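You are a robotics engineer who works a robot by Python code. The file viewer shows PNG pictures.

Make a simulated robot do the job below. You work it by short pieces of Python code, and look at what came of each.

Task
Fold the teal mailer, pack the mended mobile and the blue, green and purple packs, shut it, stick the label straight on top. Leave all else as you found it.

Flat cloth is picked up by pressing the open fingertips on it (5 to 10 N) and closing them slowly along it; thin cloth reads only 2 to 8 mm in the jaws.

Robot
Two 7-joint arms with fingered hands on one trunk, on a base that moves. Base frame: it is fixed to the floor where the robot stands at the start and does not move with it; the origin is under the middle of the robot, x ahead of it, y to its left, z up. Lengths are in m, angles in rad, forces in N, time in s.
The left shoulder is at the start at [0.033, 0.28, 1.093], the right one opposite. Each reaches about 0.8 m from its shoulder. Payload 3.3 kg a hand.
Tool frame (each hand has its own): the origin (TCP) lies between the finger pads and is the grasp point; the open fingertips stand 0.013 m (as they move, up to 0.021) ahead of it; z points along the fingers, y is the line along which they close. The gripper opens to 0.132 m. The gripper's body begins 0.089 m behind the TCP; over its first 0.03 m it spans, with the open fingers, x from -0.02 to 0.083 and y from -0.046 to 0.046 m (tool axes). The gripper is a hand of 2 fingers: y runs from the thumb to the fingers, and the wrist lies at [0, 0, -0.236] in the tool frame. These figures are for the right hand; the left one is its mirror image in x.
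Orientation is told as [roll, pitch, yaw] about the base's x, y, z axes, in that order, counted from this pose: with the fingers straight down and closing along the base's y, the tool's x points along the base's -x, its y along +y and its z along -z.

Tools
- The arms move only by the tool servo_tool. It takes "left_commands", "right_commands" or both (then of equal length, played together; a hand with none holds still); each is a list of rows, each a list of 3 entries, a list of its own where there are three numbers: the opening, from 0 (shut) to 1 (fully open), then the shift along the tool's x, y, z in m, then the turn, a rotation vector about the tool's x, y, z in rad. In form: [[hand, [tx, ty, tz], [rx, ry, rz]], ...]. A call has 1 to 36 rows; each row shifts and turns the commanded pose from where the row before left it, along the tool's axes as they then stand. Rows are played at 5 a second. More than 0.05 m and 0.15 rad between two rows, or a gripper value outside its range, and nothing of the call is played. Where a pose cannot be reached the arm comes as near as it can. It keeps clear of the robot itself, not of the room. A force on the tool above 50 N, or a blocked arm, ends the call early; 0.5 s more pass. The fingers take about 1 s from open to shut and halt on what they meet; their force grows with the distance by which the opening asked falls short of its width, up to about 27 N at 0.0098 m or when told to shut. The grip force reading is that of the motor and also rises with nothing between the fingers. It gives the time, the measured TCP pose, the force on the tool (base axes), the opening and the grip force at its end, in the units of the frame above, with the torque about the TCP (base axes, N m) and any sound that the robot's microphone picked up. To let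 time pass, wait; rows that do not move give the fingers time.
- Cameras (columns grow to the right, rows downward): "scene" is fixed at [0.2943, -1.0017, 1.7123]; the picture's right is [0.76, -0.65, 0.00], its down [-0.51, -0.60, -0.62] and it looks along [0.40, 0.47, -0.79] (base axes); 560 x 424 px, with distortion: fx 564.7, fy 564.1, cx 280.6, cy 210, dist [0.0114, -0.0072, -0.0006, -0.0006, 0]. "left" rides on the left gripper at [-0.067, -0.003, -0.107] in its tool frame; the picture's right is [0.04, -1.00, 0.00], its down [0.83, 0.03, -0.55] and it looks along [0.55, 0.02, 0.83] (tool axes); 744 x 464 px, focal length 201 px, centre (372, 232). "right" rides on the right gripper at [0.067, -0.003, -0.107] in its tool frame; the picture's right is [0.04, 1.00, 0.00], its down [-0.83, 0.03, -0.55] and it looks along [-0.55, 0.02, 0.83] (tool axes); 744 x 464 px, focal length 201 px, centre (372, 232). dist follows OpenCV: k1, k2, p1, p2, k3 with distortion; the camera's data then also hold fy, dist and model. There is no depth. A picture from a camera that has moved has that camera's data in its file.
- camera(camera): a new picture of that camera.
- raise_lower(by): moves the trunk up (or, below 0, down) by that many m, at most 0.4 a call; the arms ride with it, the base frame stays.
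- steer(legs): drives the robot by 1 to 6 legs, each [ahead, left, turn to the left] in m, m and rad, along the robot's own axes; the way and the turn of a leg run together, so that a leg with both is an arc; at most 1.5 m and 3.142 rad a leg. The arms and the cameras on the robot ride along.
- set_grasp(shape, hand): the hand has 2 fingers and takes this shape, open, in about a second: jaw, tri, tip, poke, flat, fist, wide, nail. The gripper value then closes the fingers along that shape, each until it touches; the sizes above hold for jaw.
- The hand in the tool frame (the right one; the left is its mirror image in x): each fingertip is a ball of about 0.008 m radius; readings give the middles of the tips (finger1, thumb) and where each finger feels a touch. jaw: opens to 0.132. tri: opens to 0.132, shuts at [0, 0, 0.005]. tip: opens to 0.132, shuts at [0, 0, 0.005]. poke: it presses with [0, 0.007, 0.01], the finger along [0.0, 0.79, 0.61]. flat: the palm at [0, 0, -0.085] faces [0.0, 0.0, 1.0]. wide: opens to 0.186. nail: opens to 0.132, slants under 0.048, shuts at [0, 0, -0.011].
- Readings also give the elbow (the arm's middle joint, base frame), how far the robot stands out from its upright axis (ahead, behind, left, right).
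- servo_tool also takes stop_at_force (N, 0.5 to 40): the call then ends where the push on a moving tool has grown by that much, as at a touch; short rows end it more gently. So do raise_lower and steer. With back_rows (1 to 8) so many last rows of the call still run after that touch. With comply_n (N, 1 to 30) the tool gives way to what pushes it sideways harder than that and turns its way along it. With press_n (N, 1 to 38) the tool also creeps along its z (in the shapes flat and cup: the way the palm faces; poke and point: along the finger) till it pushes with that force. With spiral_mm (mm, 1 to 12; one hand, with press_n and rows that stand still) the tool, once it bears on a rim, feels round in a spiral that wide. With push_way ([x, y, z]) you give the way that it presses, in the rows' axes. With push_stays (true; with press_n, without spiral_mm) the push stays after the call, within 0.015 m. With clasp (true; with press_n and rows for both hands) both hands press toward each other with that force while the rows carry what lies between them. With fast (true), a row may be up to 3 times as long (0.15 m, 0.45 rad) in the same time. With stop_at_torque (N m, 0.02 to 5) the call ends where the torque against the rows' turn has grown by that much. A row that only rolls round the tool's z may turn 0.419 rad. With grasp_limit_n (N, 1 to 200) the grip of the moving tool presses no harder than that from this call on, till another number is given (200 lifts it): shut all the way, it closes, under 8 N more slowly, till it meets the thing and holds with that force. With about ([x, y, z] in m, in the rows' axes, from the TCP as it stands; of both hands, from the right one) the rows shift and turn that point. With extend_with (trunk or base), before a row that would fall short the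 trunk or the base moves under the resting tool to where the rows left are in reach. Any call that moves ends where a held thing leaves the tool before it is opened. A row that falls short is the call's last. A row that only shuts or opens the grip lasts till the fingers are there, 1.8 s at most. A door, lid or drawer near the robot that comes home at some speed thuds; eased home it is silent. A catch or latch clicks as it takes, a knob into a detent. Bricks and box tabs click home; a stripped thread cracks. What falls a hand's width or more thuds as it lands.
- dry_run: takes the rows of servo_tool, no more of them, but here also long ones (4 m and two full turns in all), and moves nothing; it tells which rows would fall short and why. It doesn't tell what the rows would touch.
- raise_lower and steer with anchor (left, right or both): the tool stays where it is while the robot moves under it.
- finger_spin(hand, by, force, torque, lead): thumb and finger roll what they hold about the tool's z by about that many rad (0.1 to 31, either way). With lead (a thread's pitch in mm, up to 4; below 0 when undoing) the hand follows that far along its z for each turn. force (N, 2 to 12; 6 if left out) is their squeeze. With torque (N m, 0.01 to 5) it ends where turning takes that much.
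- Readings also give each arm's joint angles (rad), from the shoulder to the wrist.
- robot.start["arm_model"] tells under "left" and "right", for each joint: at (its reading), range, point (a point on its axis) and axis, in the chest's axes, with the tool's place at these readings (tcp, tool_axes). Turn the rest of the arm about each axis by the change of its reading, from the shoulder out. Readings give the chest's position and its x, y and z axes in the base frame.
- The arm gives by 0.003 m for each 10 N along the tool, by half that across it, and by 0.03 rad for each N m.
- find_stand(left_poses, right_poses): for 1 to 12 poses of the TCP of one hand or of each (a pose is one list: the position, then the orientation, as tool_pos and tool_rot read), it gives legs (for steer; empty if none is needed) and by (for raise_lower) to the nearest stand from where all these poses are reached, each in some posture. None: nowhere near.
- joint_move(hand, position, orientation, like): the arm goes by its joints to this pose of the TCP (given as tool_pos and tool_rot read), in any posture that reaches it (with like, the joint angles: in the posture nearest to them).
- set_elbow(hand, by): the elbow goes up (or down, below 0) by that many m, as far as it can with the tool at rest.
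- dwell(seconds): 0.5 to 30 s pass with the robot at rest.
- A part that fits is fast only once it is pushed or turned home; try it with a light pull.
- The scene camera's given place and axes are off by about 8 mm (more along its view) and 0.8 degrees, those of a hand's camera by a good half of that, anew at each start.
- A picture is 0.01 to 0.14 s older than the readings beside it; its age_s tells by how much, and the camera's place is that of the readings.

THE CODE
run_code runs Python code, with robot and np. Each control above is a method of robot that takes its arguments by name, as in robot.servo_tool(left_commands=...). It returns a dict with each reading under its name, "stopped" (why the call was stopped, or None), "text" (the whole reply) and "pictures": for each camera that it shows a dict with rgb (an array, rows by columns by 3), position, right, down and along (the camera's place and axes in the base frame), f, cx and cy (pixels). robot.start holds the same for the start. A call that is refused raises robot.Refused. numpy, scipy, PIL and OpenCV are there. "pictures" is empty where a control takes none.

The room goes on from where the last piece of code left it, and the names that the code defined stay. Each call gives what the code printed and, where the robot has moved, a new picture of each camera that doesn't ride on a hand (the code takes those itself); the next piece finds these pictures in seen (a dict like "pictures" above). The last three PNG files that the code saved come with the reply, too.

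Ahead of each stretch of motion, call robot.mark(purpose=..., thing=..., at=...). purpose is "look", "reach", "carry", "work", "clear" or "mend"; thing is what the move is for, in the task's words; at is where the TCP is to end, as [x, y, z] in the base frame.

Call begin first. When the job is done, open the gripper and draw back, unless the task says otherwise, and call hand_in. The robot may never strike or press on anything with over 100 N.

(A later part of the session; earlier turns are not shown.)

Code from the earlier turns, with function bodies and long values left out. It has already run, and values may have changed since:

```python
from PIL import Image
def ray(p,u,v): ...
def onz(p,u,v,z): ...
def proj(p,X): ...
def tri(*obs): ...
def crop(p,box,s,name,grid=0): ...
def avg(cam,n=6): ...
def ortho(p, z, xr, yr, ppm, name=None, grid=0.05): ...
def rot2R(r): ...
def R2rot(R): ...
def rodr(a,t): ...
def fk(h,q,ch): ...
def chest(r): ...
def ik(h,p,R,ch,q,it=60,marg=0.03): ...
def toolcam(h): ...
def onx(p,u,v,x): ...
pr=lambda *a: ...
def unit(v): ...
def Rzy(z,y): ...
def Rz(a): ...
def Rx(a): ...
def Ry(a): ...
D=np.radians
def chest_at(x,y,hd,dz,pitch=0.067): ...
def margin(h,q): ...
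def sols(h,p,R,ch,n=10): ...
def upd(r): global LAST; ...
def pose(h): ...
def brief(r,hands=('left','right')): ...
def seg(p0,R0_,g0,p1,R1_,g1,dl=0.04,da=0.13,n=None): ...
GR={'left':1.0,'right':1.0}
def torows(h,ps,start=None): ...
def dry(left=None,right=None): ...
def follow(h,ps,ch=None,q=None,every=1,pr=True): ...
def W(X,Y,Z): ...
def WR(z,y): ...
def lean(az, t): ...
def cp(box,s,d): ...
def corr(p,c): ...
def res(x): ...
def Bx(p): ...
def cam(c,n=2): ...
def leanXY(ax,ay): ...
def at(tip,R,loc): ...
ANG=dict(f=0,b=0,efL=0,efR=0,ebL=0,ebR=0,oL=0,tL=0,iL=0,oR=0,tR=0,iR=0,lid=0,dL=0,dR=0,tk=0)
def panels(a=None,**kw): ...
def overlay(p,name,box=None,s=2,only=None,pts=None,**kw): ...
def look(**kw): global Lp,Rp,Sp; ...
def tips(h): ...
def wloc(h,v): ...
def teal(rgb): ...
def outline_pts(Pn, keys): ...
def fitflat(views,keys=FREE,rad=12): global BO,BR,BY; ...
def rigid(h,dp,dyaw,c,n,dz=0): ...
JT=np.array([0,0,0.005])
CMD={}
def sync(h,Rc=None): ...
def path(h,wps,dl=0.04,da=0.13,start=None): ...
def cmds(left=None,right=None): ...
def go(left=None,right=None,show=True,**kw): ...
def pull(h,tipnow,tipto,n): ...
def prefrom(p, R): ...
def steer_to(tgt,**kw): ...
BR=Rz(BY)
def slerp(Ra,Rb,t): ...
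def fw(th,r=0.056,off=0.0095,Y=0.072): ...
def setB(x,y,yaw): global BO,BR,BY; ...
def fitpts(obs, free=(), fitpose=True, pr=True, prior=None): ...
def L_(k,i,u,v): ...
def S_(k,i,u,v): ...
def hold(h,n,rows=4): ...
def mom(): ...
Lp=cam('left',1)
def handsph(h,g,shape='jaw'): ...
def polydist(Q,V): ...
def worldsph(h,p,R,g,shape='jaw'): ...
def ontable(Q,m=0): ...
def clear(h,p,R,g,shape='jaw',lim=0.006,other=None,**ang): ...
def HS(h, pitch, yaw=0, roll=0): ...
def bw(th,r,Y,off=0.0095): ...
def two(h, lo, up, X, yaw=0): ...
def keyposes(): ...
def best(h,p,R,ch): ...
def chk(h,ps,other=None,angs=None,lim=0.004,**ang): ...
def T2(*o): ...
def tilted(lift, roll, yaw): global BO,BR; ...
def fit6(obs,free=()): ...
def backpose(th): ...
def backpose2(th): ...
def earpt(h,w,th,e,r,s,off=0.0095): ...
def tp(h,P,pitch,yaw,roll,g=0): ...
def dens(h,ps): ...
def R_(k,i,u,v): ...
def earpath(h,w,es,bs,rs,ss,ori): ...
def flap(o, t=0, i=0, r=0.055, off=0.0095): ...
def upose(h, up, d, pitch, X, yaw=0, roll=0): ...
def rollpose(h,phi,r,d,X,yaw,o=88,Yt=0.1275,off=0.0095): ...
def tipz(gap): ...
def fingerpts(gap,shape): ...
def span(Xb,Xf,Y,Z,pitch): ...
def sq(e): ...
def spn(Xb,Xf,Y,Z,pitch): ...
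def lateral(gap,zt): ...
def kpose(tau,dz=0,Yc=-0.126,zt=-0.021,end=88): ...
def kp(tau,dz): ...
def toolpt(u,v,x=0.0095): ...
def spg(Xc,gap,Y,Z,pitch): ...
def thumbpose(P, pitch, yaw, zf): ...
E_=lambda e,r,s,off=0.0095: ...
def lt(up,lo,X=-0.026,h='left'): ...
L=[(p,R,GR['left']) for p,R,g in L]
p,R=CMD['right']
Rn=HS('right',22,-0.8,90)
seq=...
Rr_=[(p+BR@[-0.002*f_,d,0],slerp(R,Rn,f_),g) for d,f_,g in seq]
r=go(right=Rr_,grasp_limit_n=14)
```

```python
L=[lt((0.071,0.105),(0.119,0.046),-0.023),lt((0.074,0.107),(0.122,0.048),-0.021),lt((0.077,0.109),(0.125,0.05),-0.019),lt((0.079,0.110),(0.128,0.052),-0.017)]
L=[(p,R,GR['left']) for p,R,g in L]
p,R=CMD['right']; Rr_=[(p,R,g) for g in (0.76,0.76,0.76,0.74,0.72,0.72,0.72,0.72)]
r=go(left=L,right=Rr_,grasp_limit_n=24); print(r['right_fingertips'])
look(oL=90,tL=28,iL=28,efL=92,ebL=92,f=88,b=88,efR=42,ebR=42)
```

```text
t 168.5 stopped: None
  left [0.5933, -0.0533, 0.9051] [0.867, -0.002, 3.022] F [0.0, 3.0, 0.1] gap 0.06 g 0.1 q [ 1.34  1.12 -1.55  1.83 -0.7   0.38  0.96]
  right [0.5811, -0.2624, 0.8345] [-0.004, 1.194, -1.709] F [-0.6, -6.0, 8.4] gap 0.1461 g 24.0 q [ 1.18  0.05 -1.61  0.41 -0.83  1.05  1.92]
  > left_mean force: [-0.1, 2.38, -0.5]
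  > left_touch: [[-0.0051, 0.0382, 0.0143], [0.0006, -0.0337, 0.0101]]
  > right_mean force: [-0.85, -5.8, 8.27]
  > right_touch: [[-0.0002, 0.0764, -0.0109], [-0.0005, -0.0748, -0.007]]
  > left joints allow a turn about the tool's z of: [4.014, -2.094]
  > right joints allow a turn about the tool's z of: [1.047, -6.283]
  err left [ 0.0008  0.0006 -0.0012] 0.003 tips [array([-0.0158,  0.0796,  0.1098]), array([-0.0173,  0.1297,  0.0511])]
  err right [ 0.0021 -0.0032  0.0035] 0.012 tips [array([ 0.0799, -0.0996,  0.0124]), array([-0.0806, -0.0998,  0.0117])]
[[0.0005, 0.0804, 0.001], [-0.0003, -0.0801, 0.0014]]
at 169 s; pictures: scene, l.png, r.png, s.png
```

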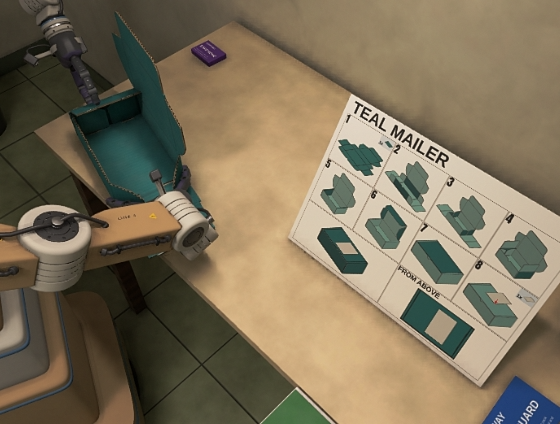

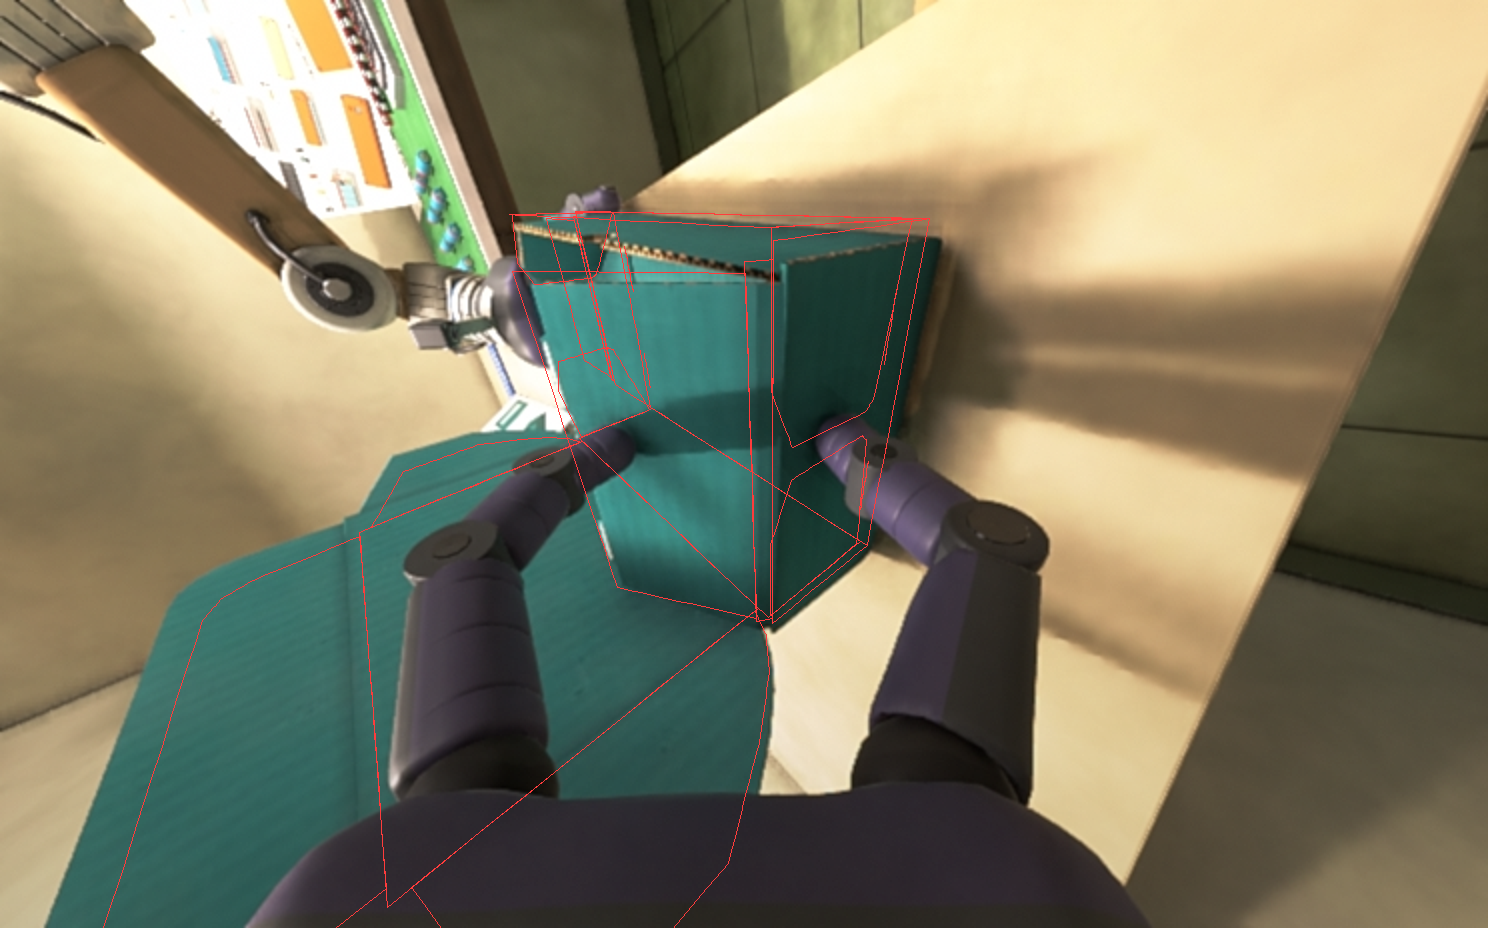

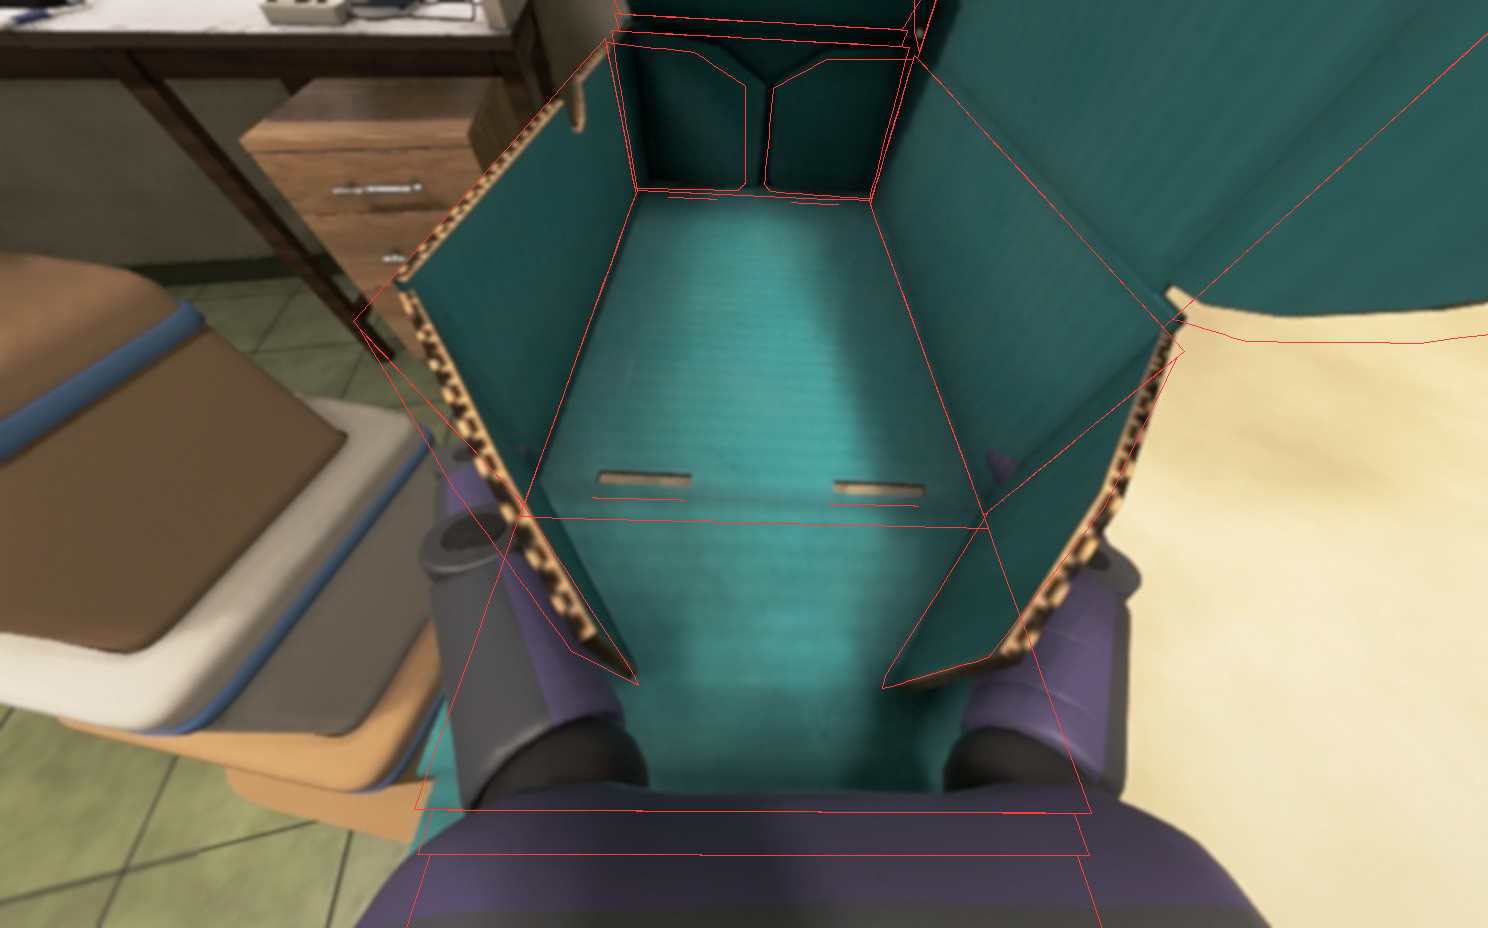

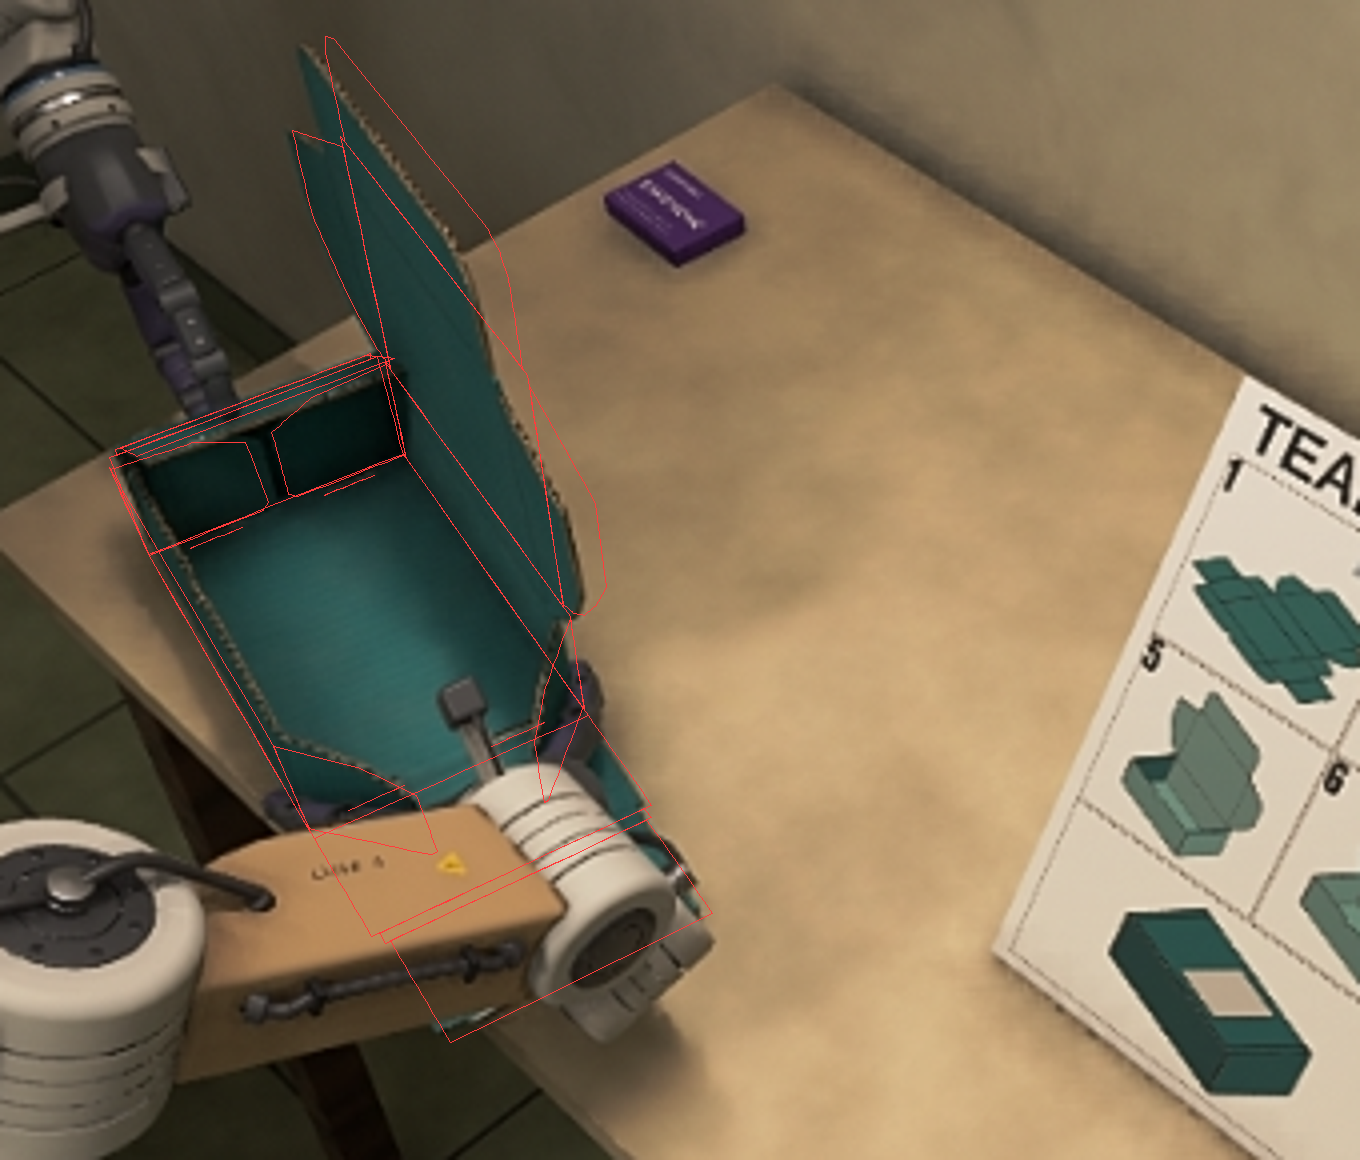

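```python
ANG.update(oL=90,tL=28,iL=28,efL=90,ebL=90,f=92,b=91,efR=42,ebR=42)
obs=[R_('sR-1',1,599,477),R_('sR-1',0,691,481),R_('sR1',0,834,487),R_('sR1',1,925,491),R_('efR',3,597,632),R_('ebR',3,1002,652),R_('f',3,402,278),R_('b',3,1185,318),R_('efL',3,763,82),R_('f',2,608,42),
 S_('dL',5,290,132),S_('dR',5,570,510),S_('f',2,118,467),S_('f',3,277,738),L_('f',2,779,277),L_('oL',0,941,238),L_('b',2,772,630),L_('oL',3,784,265),L_('iL',3,531,284),L_('iL',2,618,586),L_('f',3,514,227),L_('dR',5,394,455)]
Image.fromarray(Lp['rgb']).crop((360,80,520,330)).resize((800,1250),Image.BICUBIC).save('l2.png')
```

```text
at 169 s; pictures: l2.png
```

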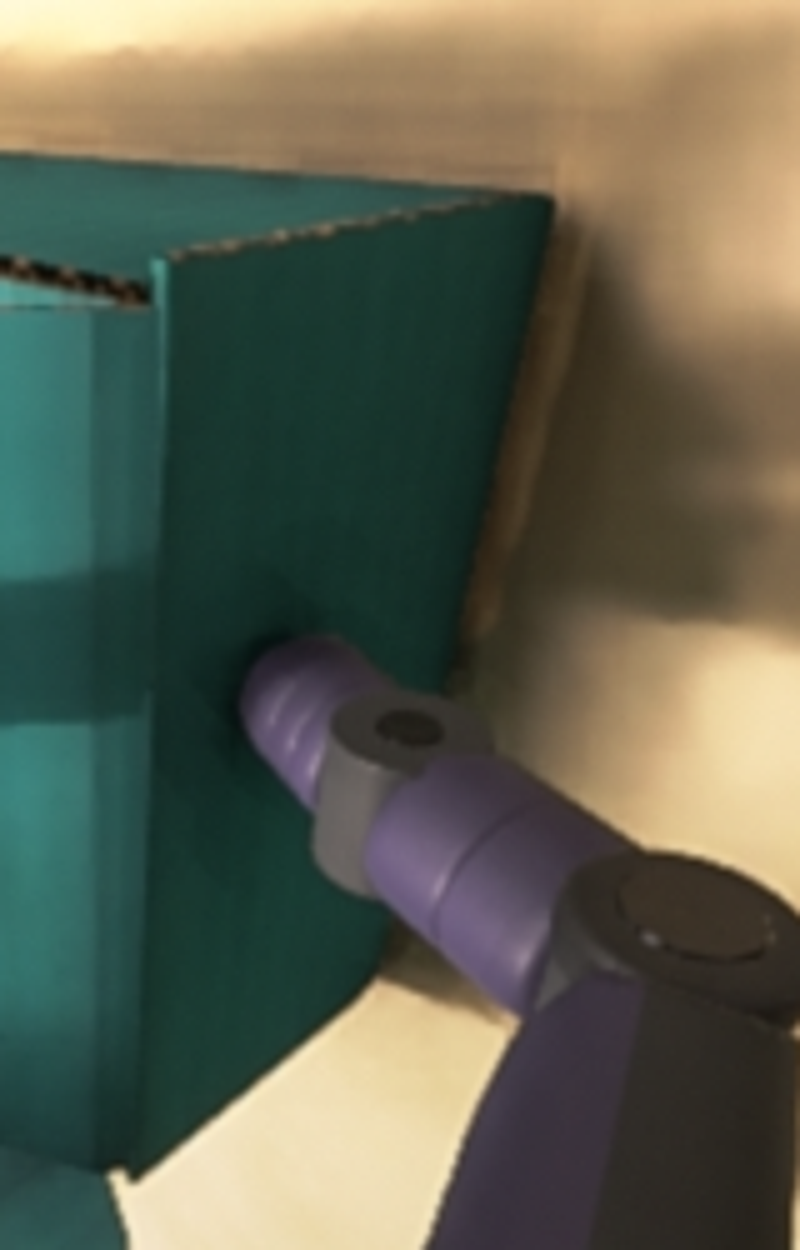

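```python
x=fit6(obs,free=('f','b','efR','ebR','oL','iL'))
fitpts(obs,free=('f','b','efR','ebR','oL','iL'))
print(tips('left'),tips('right'))
```

```text
[ 0.5994 -0.1584  0.8248 -0.0015 -0.0135 -0.1523 92.8219 90.6702 39.5778 37.7231 91.0149 32.1066] [ 0.4  1.6 -0.2  1.1  0.7  0.4  0.3 -0.1 -0.7 -1.4  0.7 -1.4 -1.   8.  -2.3  1.6 -0.4  5.   9.9 -4.8 -2.7 -2.  -0.2 -2.5  1.4 -3.8  0.8 -2.5 -0.   0.3 -0.2
  0.8 -1.9 -0.3 -0.5 -0.1 -0.1 -1.3  1.6  1.4 -0.4  0.6 -2.   4.9]
pose [ 0.5995 -0.158  -0.1494] {'f': 91.2, 'b': 90.5, 'efR': 39.5, 'ebR': 37.4, 'oL': 92.8, 'iL': 28.6} res [ 1.8  3.   0.6  2.7  0.1  2.3 -1.6  1.9 -0.6 -1.1 -0.1  0.2  0.5 12.2 -8.5  9.4 -1.4  5.4  8.9 -2.7 -1.2 -1.1  1.9 -1.7  0.9 -3.1  0.6 -1.7  2.3 -3.1  1.3
 -0.1  1.3 -1.7 -1.3  0.4  0.1  0.8  3.3  0.7  1.1 -0.2  2.6  6. ]
[array([-0.0204,  0.0743,  0.1098]), array([-0.0225,  0.1244,  0.0511])] [array([ 0.0777, -0.1036,  0.0124]), array([-0.0828, -0.1059,  0.0117])]
at 169 s; pictures: none, as the robot has not moved
```

```python
def rollkeys(h,phis,X0,X1,Yt=0.1265):
    out=[];an=[]; sd='L' if h=='left' else 'R'
    for phi in phis:
        I=lambda v: float(np.interp(phi,[60,85,100,130,160,180],v))
        up=flap(90,phi/2,phi/2,I([0.049,0.047,0.046,0.045,0.044,0.043]),0.0105)
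        lo=np.array([Yt,I([0.052,0.044,0.039,0.034,0.029,0.0275])]); v=up-lo
        out.append(upose(h,up,min(0.076,np.linalg.norm(v)),np.degrees(np.arctan2(-v[0],v[1])),I([X0,X0,(X0+X1)/2,X1,X1,X1]),0)); an.append({'o'+sd:90,'t'+sd:phi/2,'i'+sd:phi/2})
    return [(p,R,float(g)) for p,R,g in out],an
C,anC=rollkeys('left',[66,78,90,101,111,120,129,138,146,154,162,170,177],-0.02,-0.012)
print([round(g*0.132,4) for p,R,g in C])
chk('left',C,other=[(*pose('right'),GR['right'])],angs=anC,lim=0.012); follow('left',C,every=3); dry(left=C);
```

```text
[0.06, 0.06, 0.0595, 0.057, 0.0533, 0.0494, 0.045, 0.0401, 0.0353, 0.0302, 0.0247, 0.0189, 0.0137]
   left 0 efL:Ttip5 oL:Ttip0 iL:Ftip2
   left 1 efL:Ttip5 oL:Ttip0 iL:Ftip2
   left 2 efL:Ttip6 oL:Ttip1 iL:Ftip2
   left 3 efL:Ttip6 oL:Ttip1 iL:Ftip2
   left 4 efL:Ttip5 oL:Ttip1 iL:Ftip1
   left 5 efL:Ttip6 oL:Ttip1 iL:Ftip2
   left 6 efL:Ttip5 oL:Ttip1 iL:Ftip1
   left 7 efL:Ttip6 oL:Ttip1 iL:Ftip1
   left 8 efL:Ttip5 oL:Ttip1 iL:Ftip1
   left 9 efL:Ttip6 oL:Ttip1 iL:Ftip1
   left 10 efL:Ttip5 oL:Ttip1 iL:Ftip2
   left 11 efL:Ttip6 oL:Ttip1 iL:Ftip1
   left 12 efL:Ttip6 oL:Ttip1 iL:Ftip1
0 [ 1.39  1.06 -1.56  1.8  -0.79  0.36  0.96] e 0.0 m 0.68 elb [0.49 0.31 1.16]
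3 [ 1.5   0.89 -1.61  1.79 -1.    0.18  1.08] e 0.0 m 0.47 elb [0.52 0.27 1.17]
6 [ 1.58  0.71 -1.67  1.73 -1.17  0.09  1.19] e 0.0 m 0.3 elb [0.54 0.22 1.18]
9 [ 1.62  0.57 -1.73  1.67 -1.29  0.05  1.26] e 0.0 m 0.18 elb [0.55 0.18 1.19]
12 [ 1.64  0.46 -1.77  1.6  -1.37  0.03  1.3 ] e 0.0 m 0.09 elb [0.55 0.15 1.2 ]
DRY 13 every row is in reach
left fingertips at the last pose, as now bent (base frame): [[0.599, -0.083, 0.851], [0.61, -0.008, 0.851]]
at 169 s; pictures: scene
```

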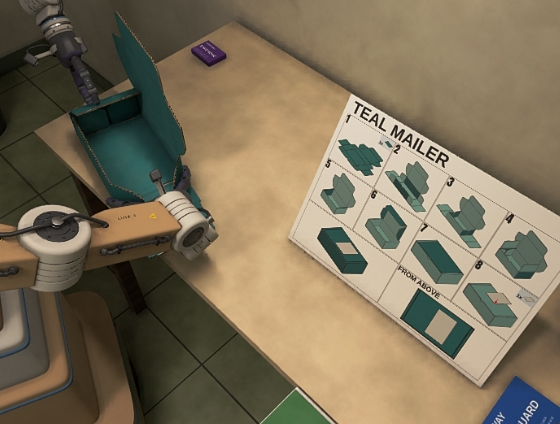

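```python
def leanf(P,deg):
    # lean the wrist toward the robot about the line of the two fingertips
    p,R,g=P; t=p+R@JT
    for s in (1,-1):
        R2=R@Ry(D(s*deg))
        if (R2[:,2]-R[:,2])@BR[:,0]>=0: return at(t,R2,JT),R2,g
C=[leanf(P_,min(10,1.5*k)) for k,P_ in enumerate(C)]
follow('left',C,every=4)
robot.mark(purpose='work',thing='teal mailer left inner wall',at=C[-1][0].round(3).tolist())
r=go(left=dens('left',C[:9]),grasp_limit_n=12); brief(r,('right',))
look(**anC[8])
```

```text
0 [ 1.39  1.06 -1.56  1.8  -0.79  0.36  0.96] e 0.0 m 0.68 elb [0.49 0.31 1.16]
4 [ 1.51  0.88 -1.61  1.91 -1.02 -0.01  1.19] e 0.0 m 0.44 elb [0.52 0.27 1.17]
8 [ 1.58  0.67 -1.69  1.91 -1.23 -0.19  1.38] e 0.0 m 0.24 elb [0.54 0.21 1.18]
12 [ 1.62  0.51 -1.75  1.83 -1.37 -0.2   1.47] e 0.0 m 0.09 elb [0.55 0.16 1.19]
t 170.8 stopped: None
  left [0.6024, -0.0546, 0.8651] [0.205, 0.169, 3.024] F [-0.2, 1.4, 1.9] gap 0.0354 g 7.5 q [ 1.6   0.69 -1.7   1.94 -1.22 -0.18  1.39]
  > left_touch: [[-0.0001, 0.0173, 0.0057], [0.0004, -0.016, 0.0045]]
  > right_touch: [[0.0, 0.0753, -0.0104], [0.0003, -0.0752, -0.0069]]
  > left joints allow a turn about the tool's z of: [4.538, -1.571]
  err left [0.0004 0.0003 0.0017] 0.004 tips [array([-0.0122,  0.078 ,  0.0437]), array([-0.0113,  0.1251,  0.0353])]
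t 170.8 stopped: None
  right [0.5828, -0.2617, 0.8334] [0.001, 1.194, -1.708] F [0.0, -4.8, 8.7] gap 0.1456 g 24.1 q [ 1.18  0.06 -1.58  0.42 -0.86  1.03  1.9 ]
  > left_touch: [[-0.0001, 0.0173, 0.0057], [0.0004, -0.016, 0.0045]]
  > right_touch: [[0.0, 0.0753, -0.0104], [0.0003, -0.0752, -0.0069]]
  > left joints allow a turn about the tool's z of: [4.538, -1.571]
at 171 s; pictures: scene, l.png, r.png, s.png
```

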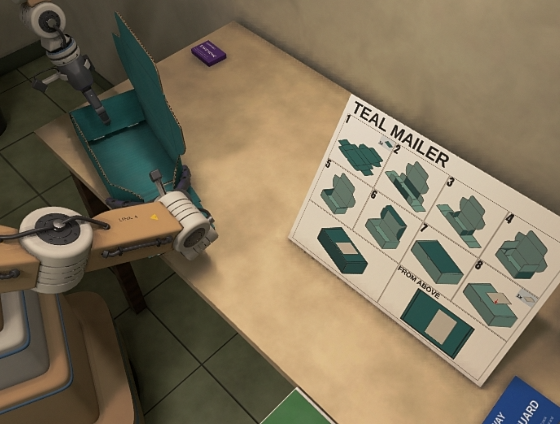

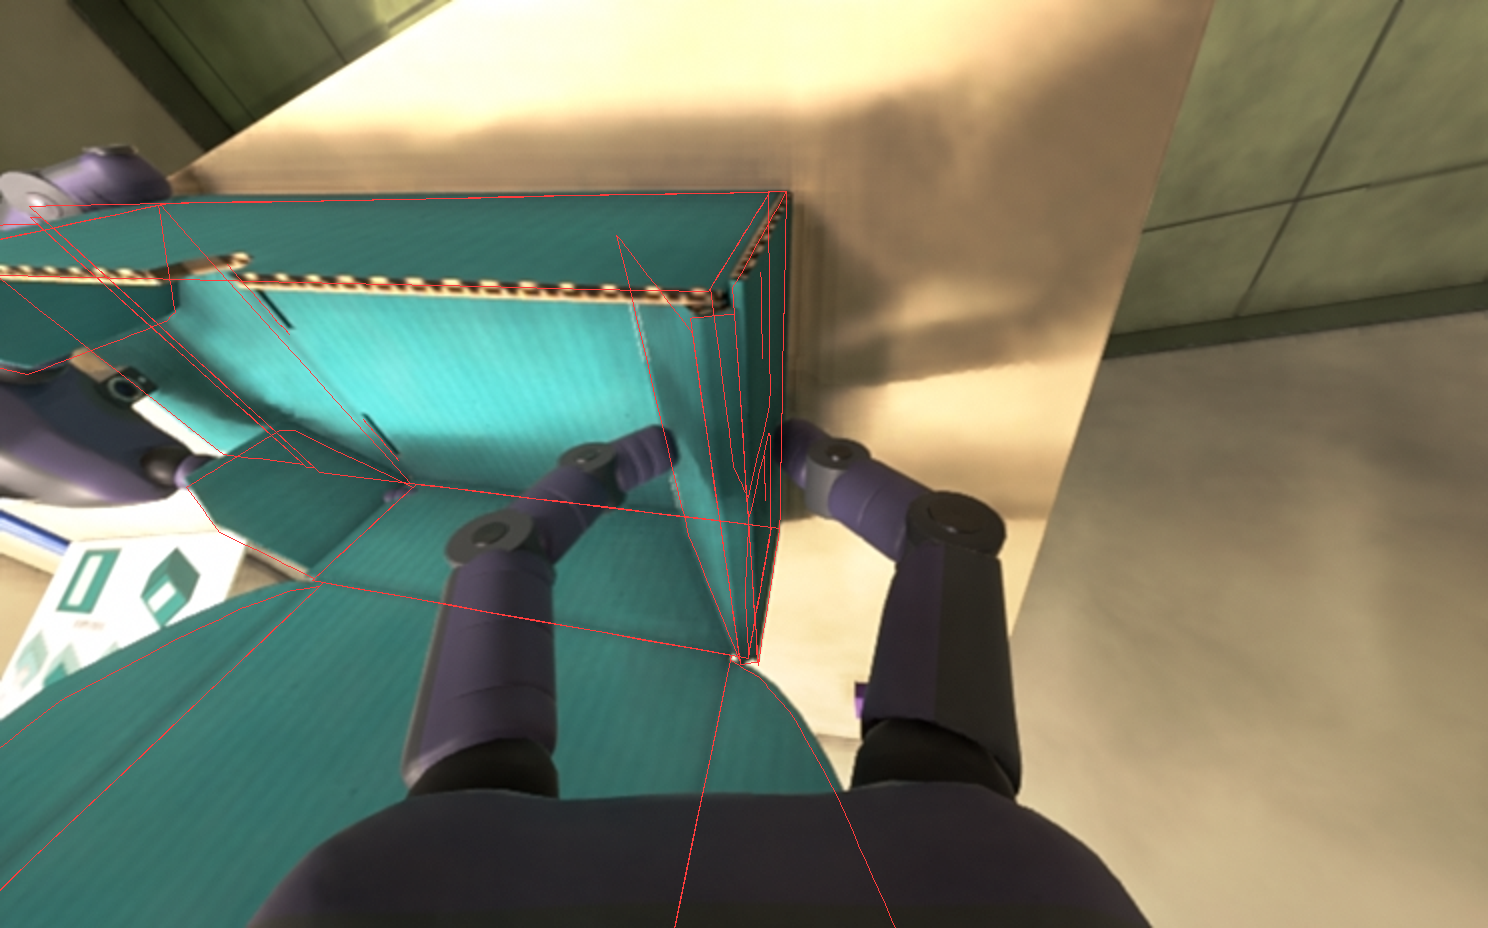

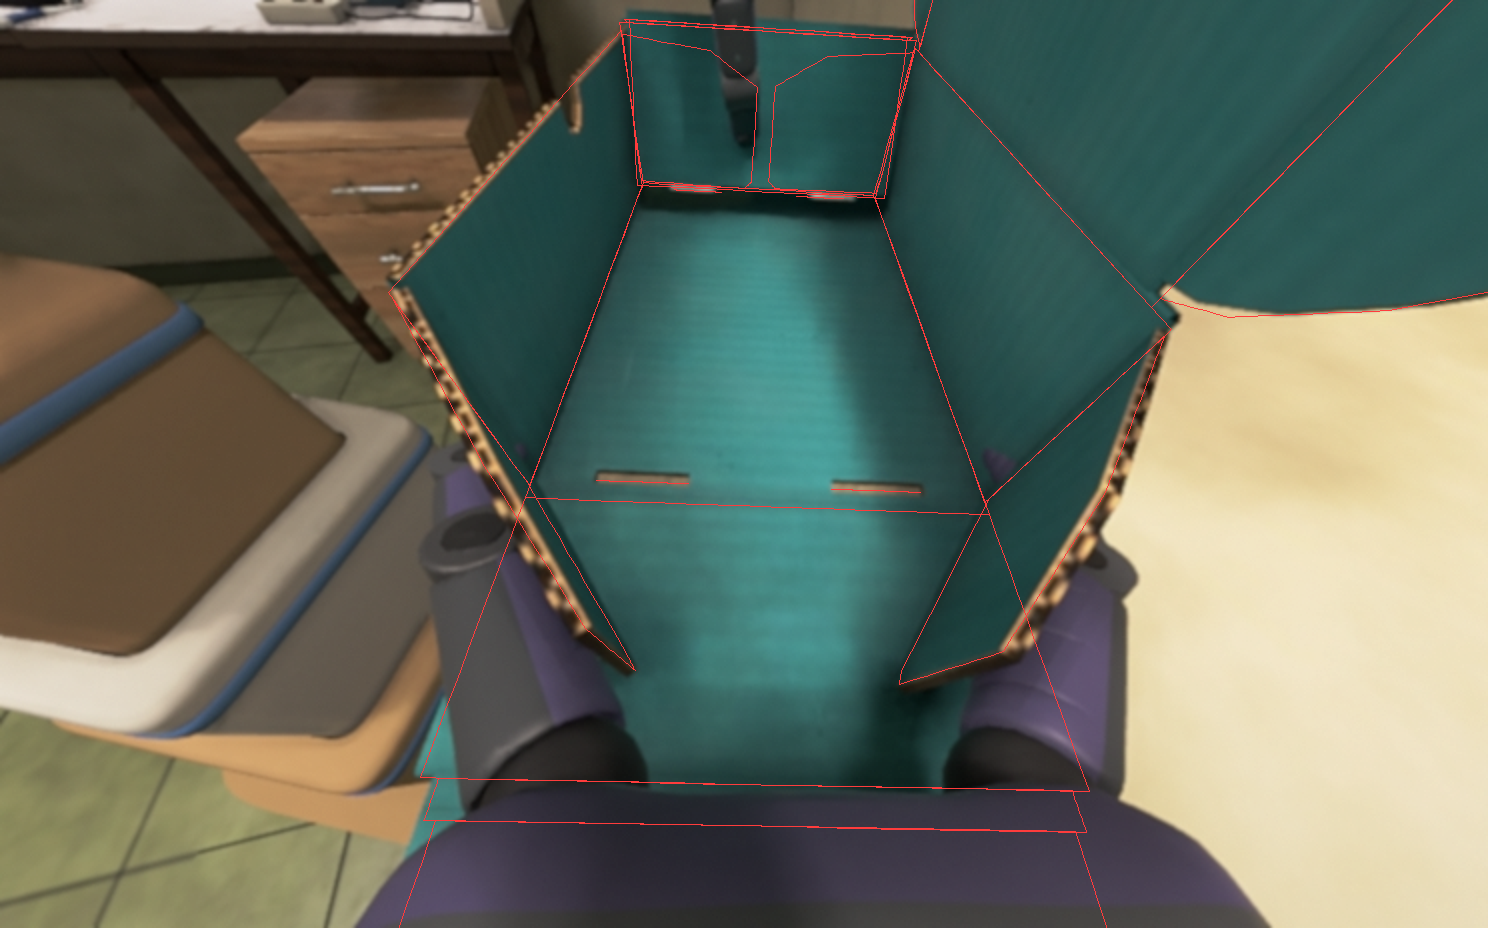

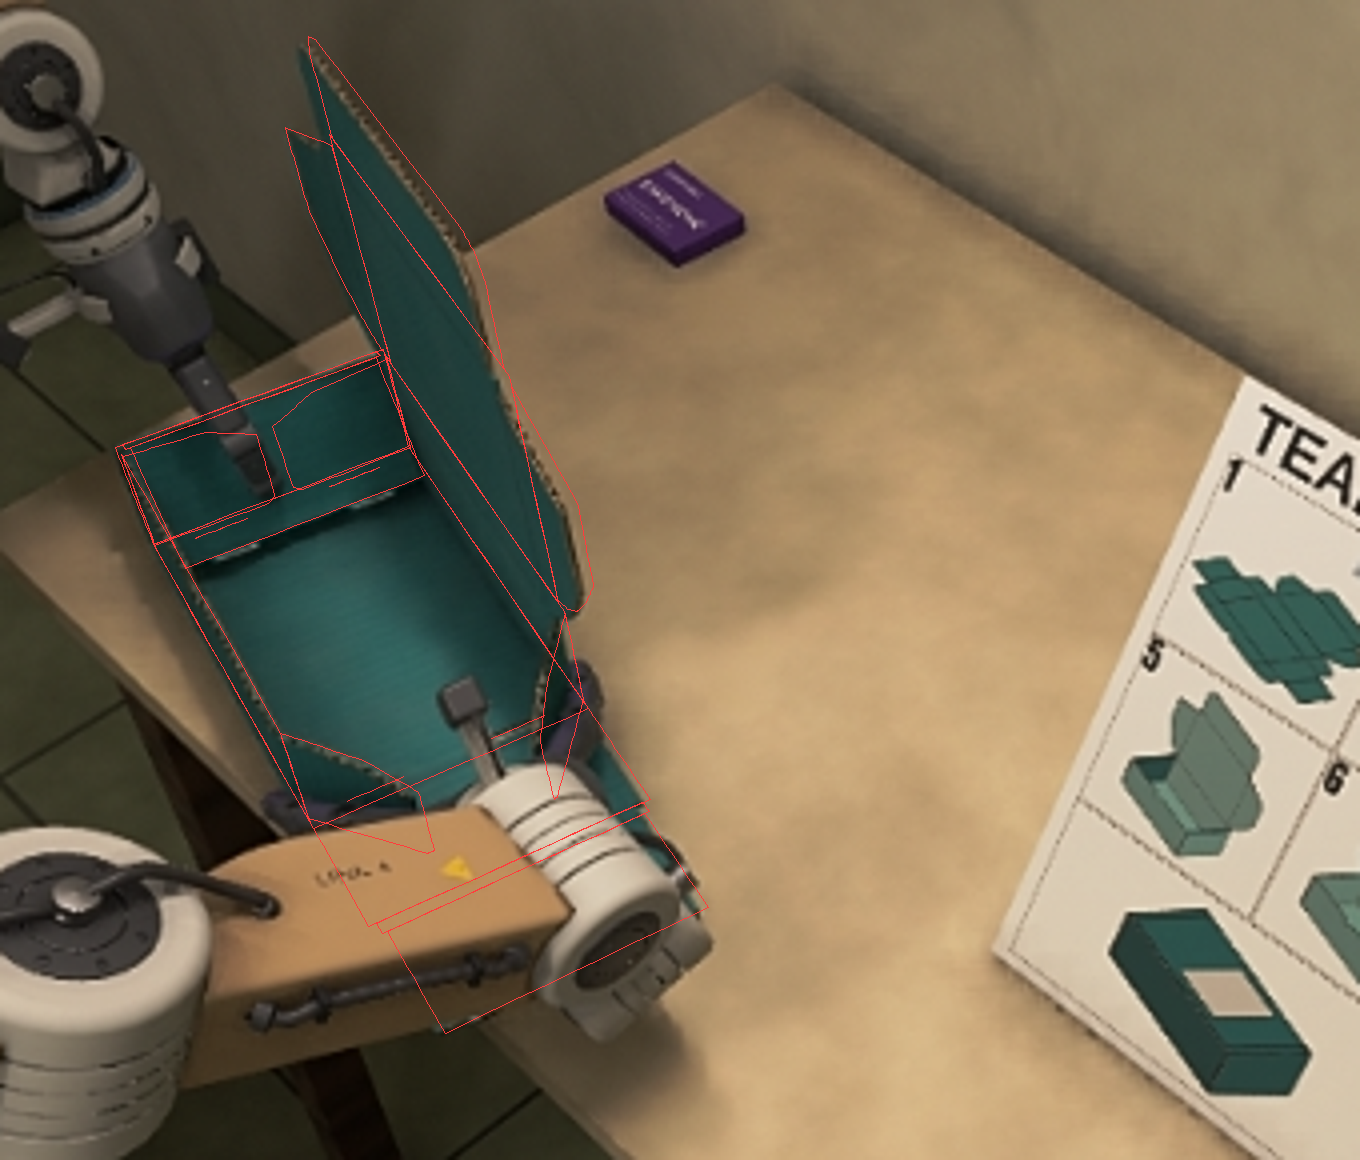

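```python
p,R,g=C[-1]
ps=C[9:]+[(p+BR@[0,0.001,-0.001],R,0.06),(p+BR@[0,0.001,-0.002],R,0.02),(p+BR@[0,0.001,-0.003],R,0.0),(p+BR@[0,0.001,-0.003],R,0.0),(p+BR@[0,0.001,-0.003],R,0.0)]
r=go(left=dens('left',ps),grasp_limit_n=16); brief(r,('right',))
look(oL=90,tL=90,iL=90)
```

```text
t 173.0 stopped: None
  left [0.6045, -0.045, 0.8561] [0.013, 0.18, 2.997] F [-0.4, 2.3, 10.9] gap 0.0161 g 16.2 q [ 1.71  0.5  -1.89  1.87 -1.26 -0.16  1.52]
  > left_mean force: [-0.67, 3.01, 11.56]
  > left_touch: [[-0.0004, 0.0056, 0.0025], [0.0004, -0.0054, 0.0024]]
  > right_mean force: [3.11, -3.88, 7.66]
  > right_touch: [[-0.0002, 0.0747, -0.0095], [0.0003, -0.075, -0.0072]]
  > left joints allow a turn about the tool's z of: [4.712, -1.571]
  err left [ 0.001  -0.0003  0.0041] 0.006 tips [array([-0.0112,  0.1023,  0.0322]), array([-0.0118,  0.1222,  0.0321])]
t 173.0 stopped: None
  right [0.5828, -0.2617, 0.8334] [0.003, 1.194, -1.706] F [3.2, -4.5, 6.4] gap 0.1456 g 23.8 q [ 1.17  0.05 -1.61  0.4  -0.82  1.06  1.92]
  > left_mean force: [-0.67, 3.01, 11.56]
  > left_touch: [[-0.0004, 0.0056, 0.0025], [0.0004, -0.0054, 0.0024]]
  > right_mean force: [3.11, -3.88, 7.66]
  > right_touch: [[-0.0002, 0.0747, -0.0095], [0.0003, -0.075, -0.0072]]
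  > left joints allow a turn about the tool's z of: [4.712, -1.571]
at 173 s; pictures: scene, l.png, r.png, s.png
```

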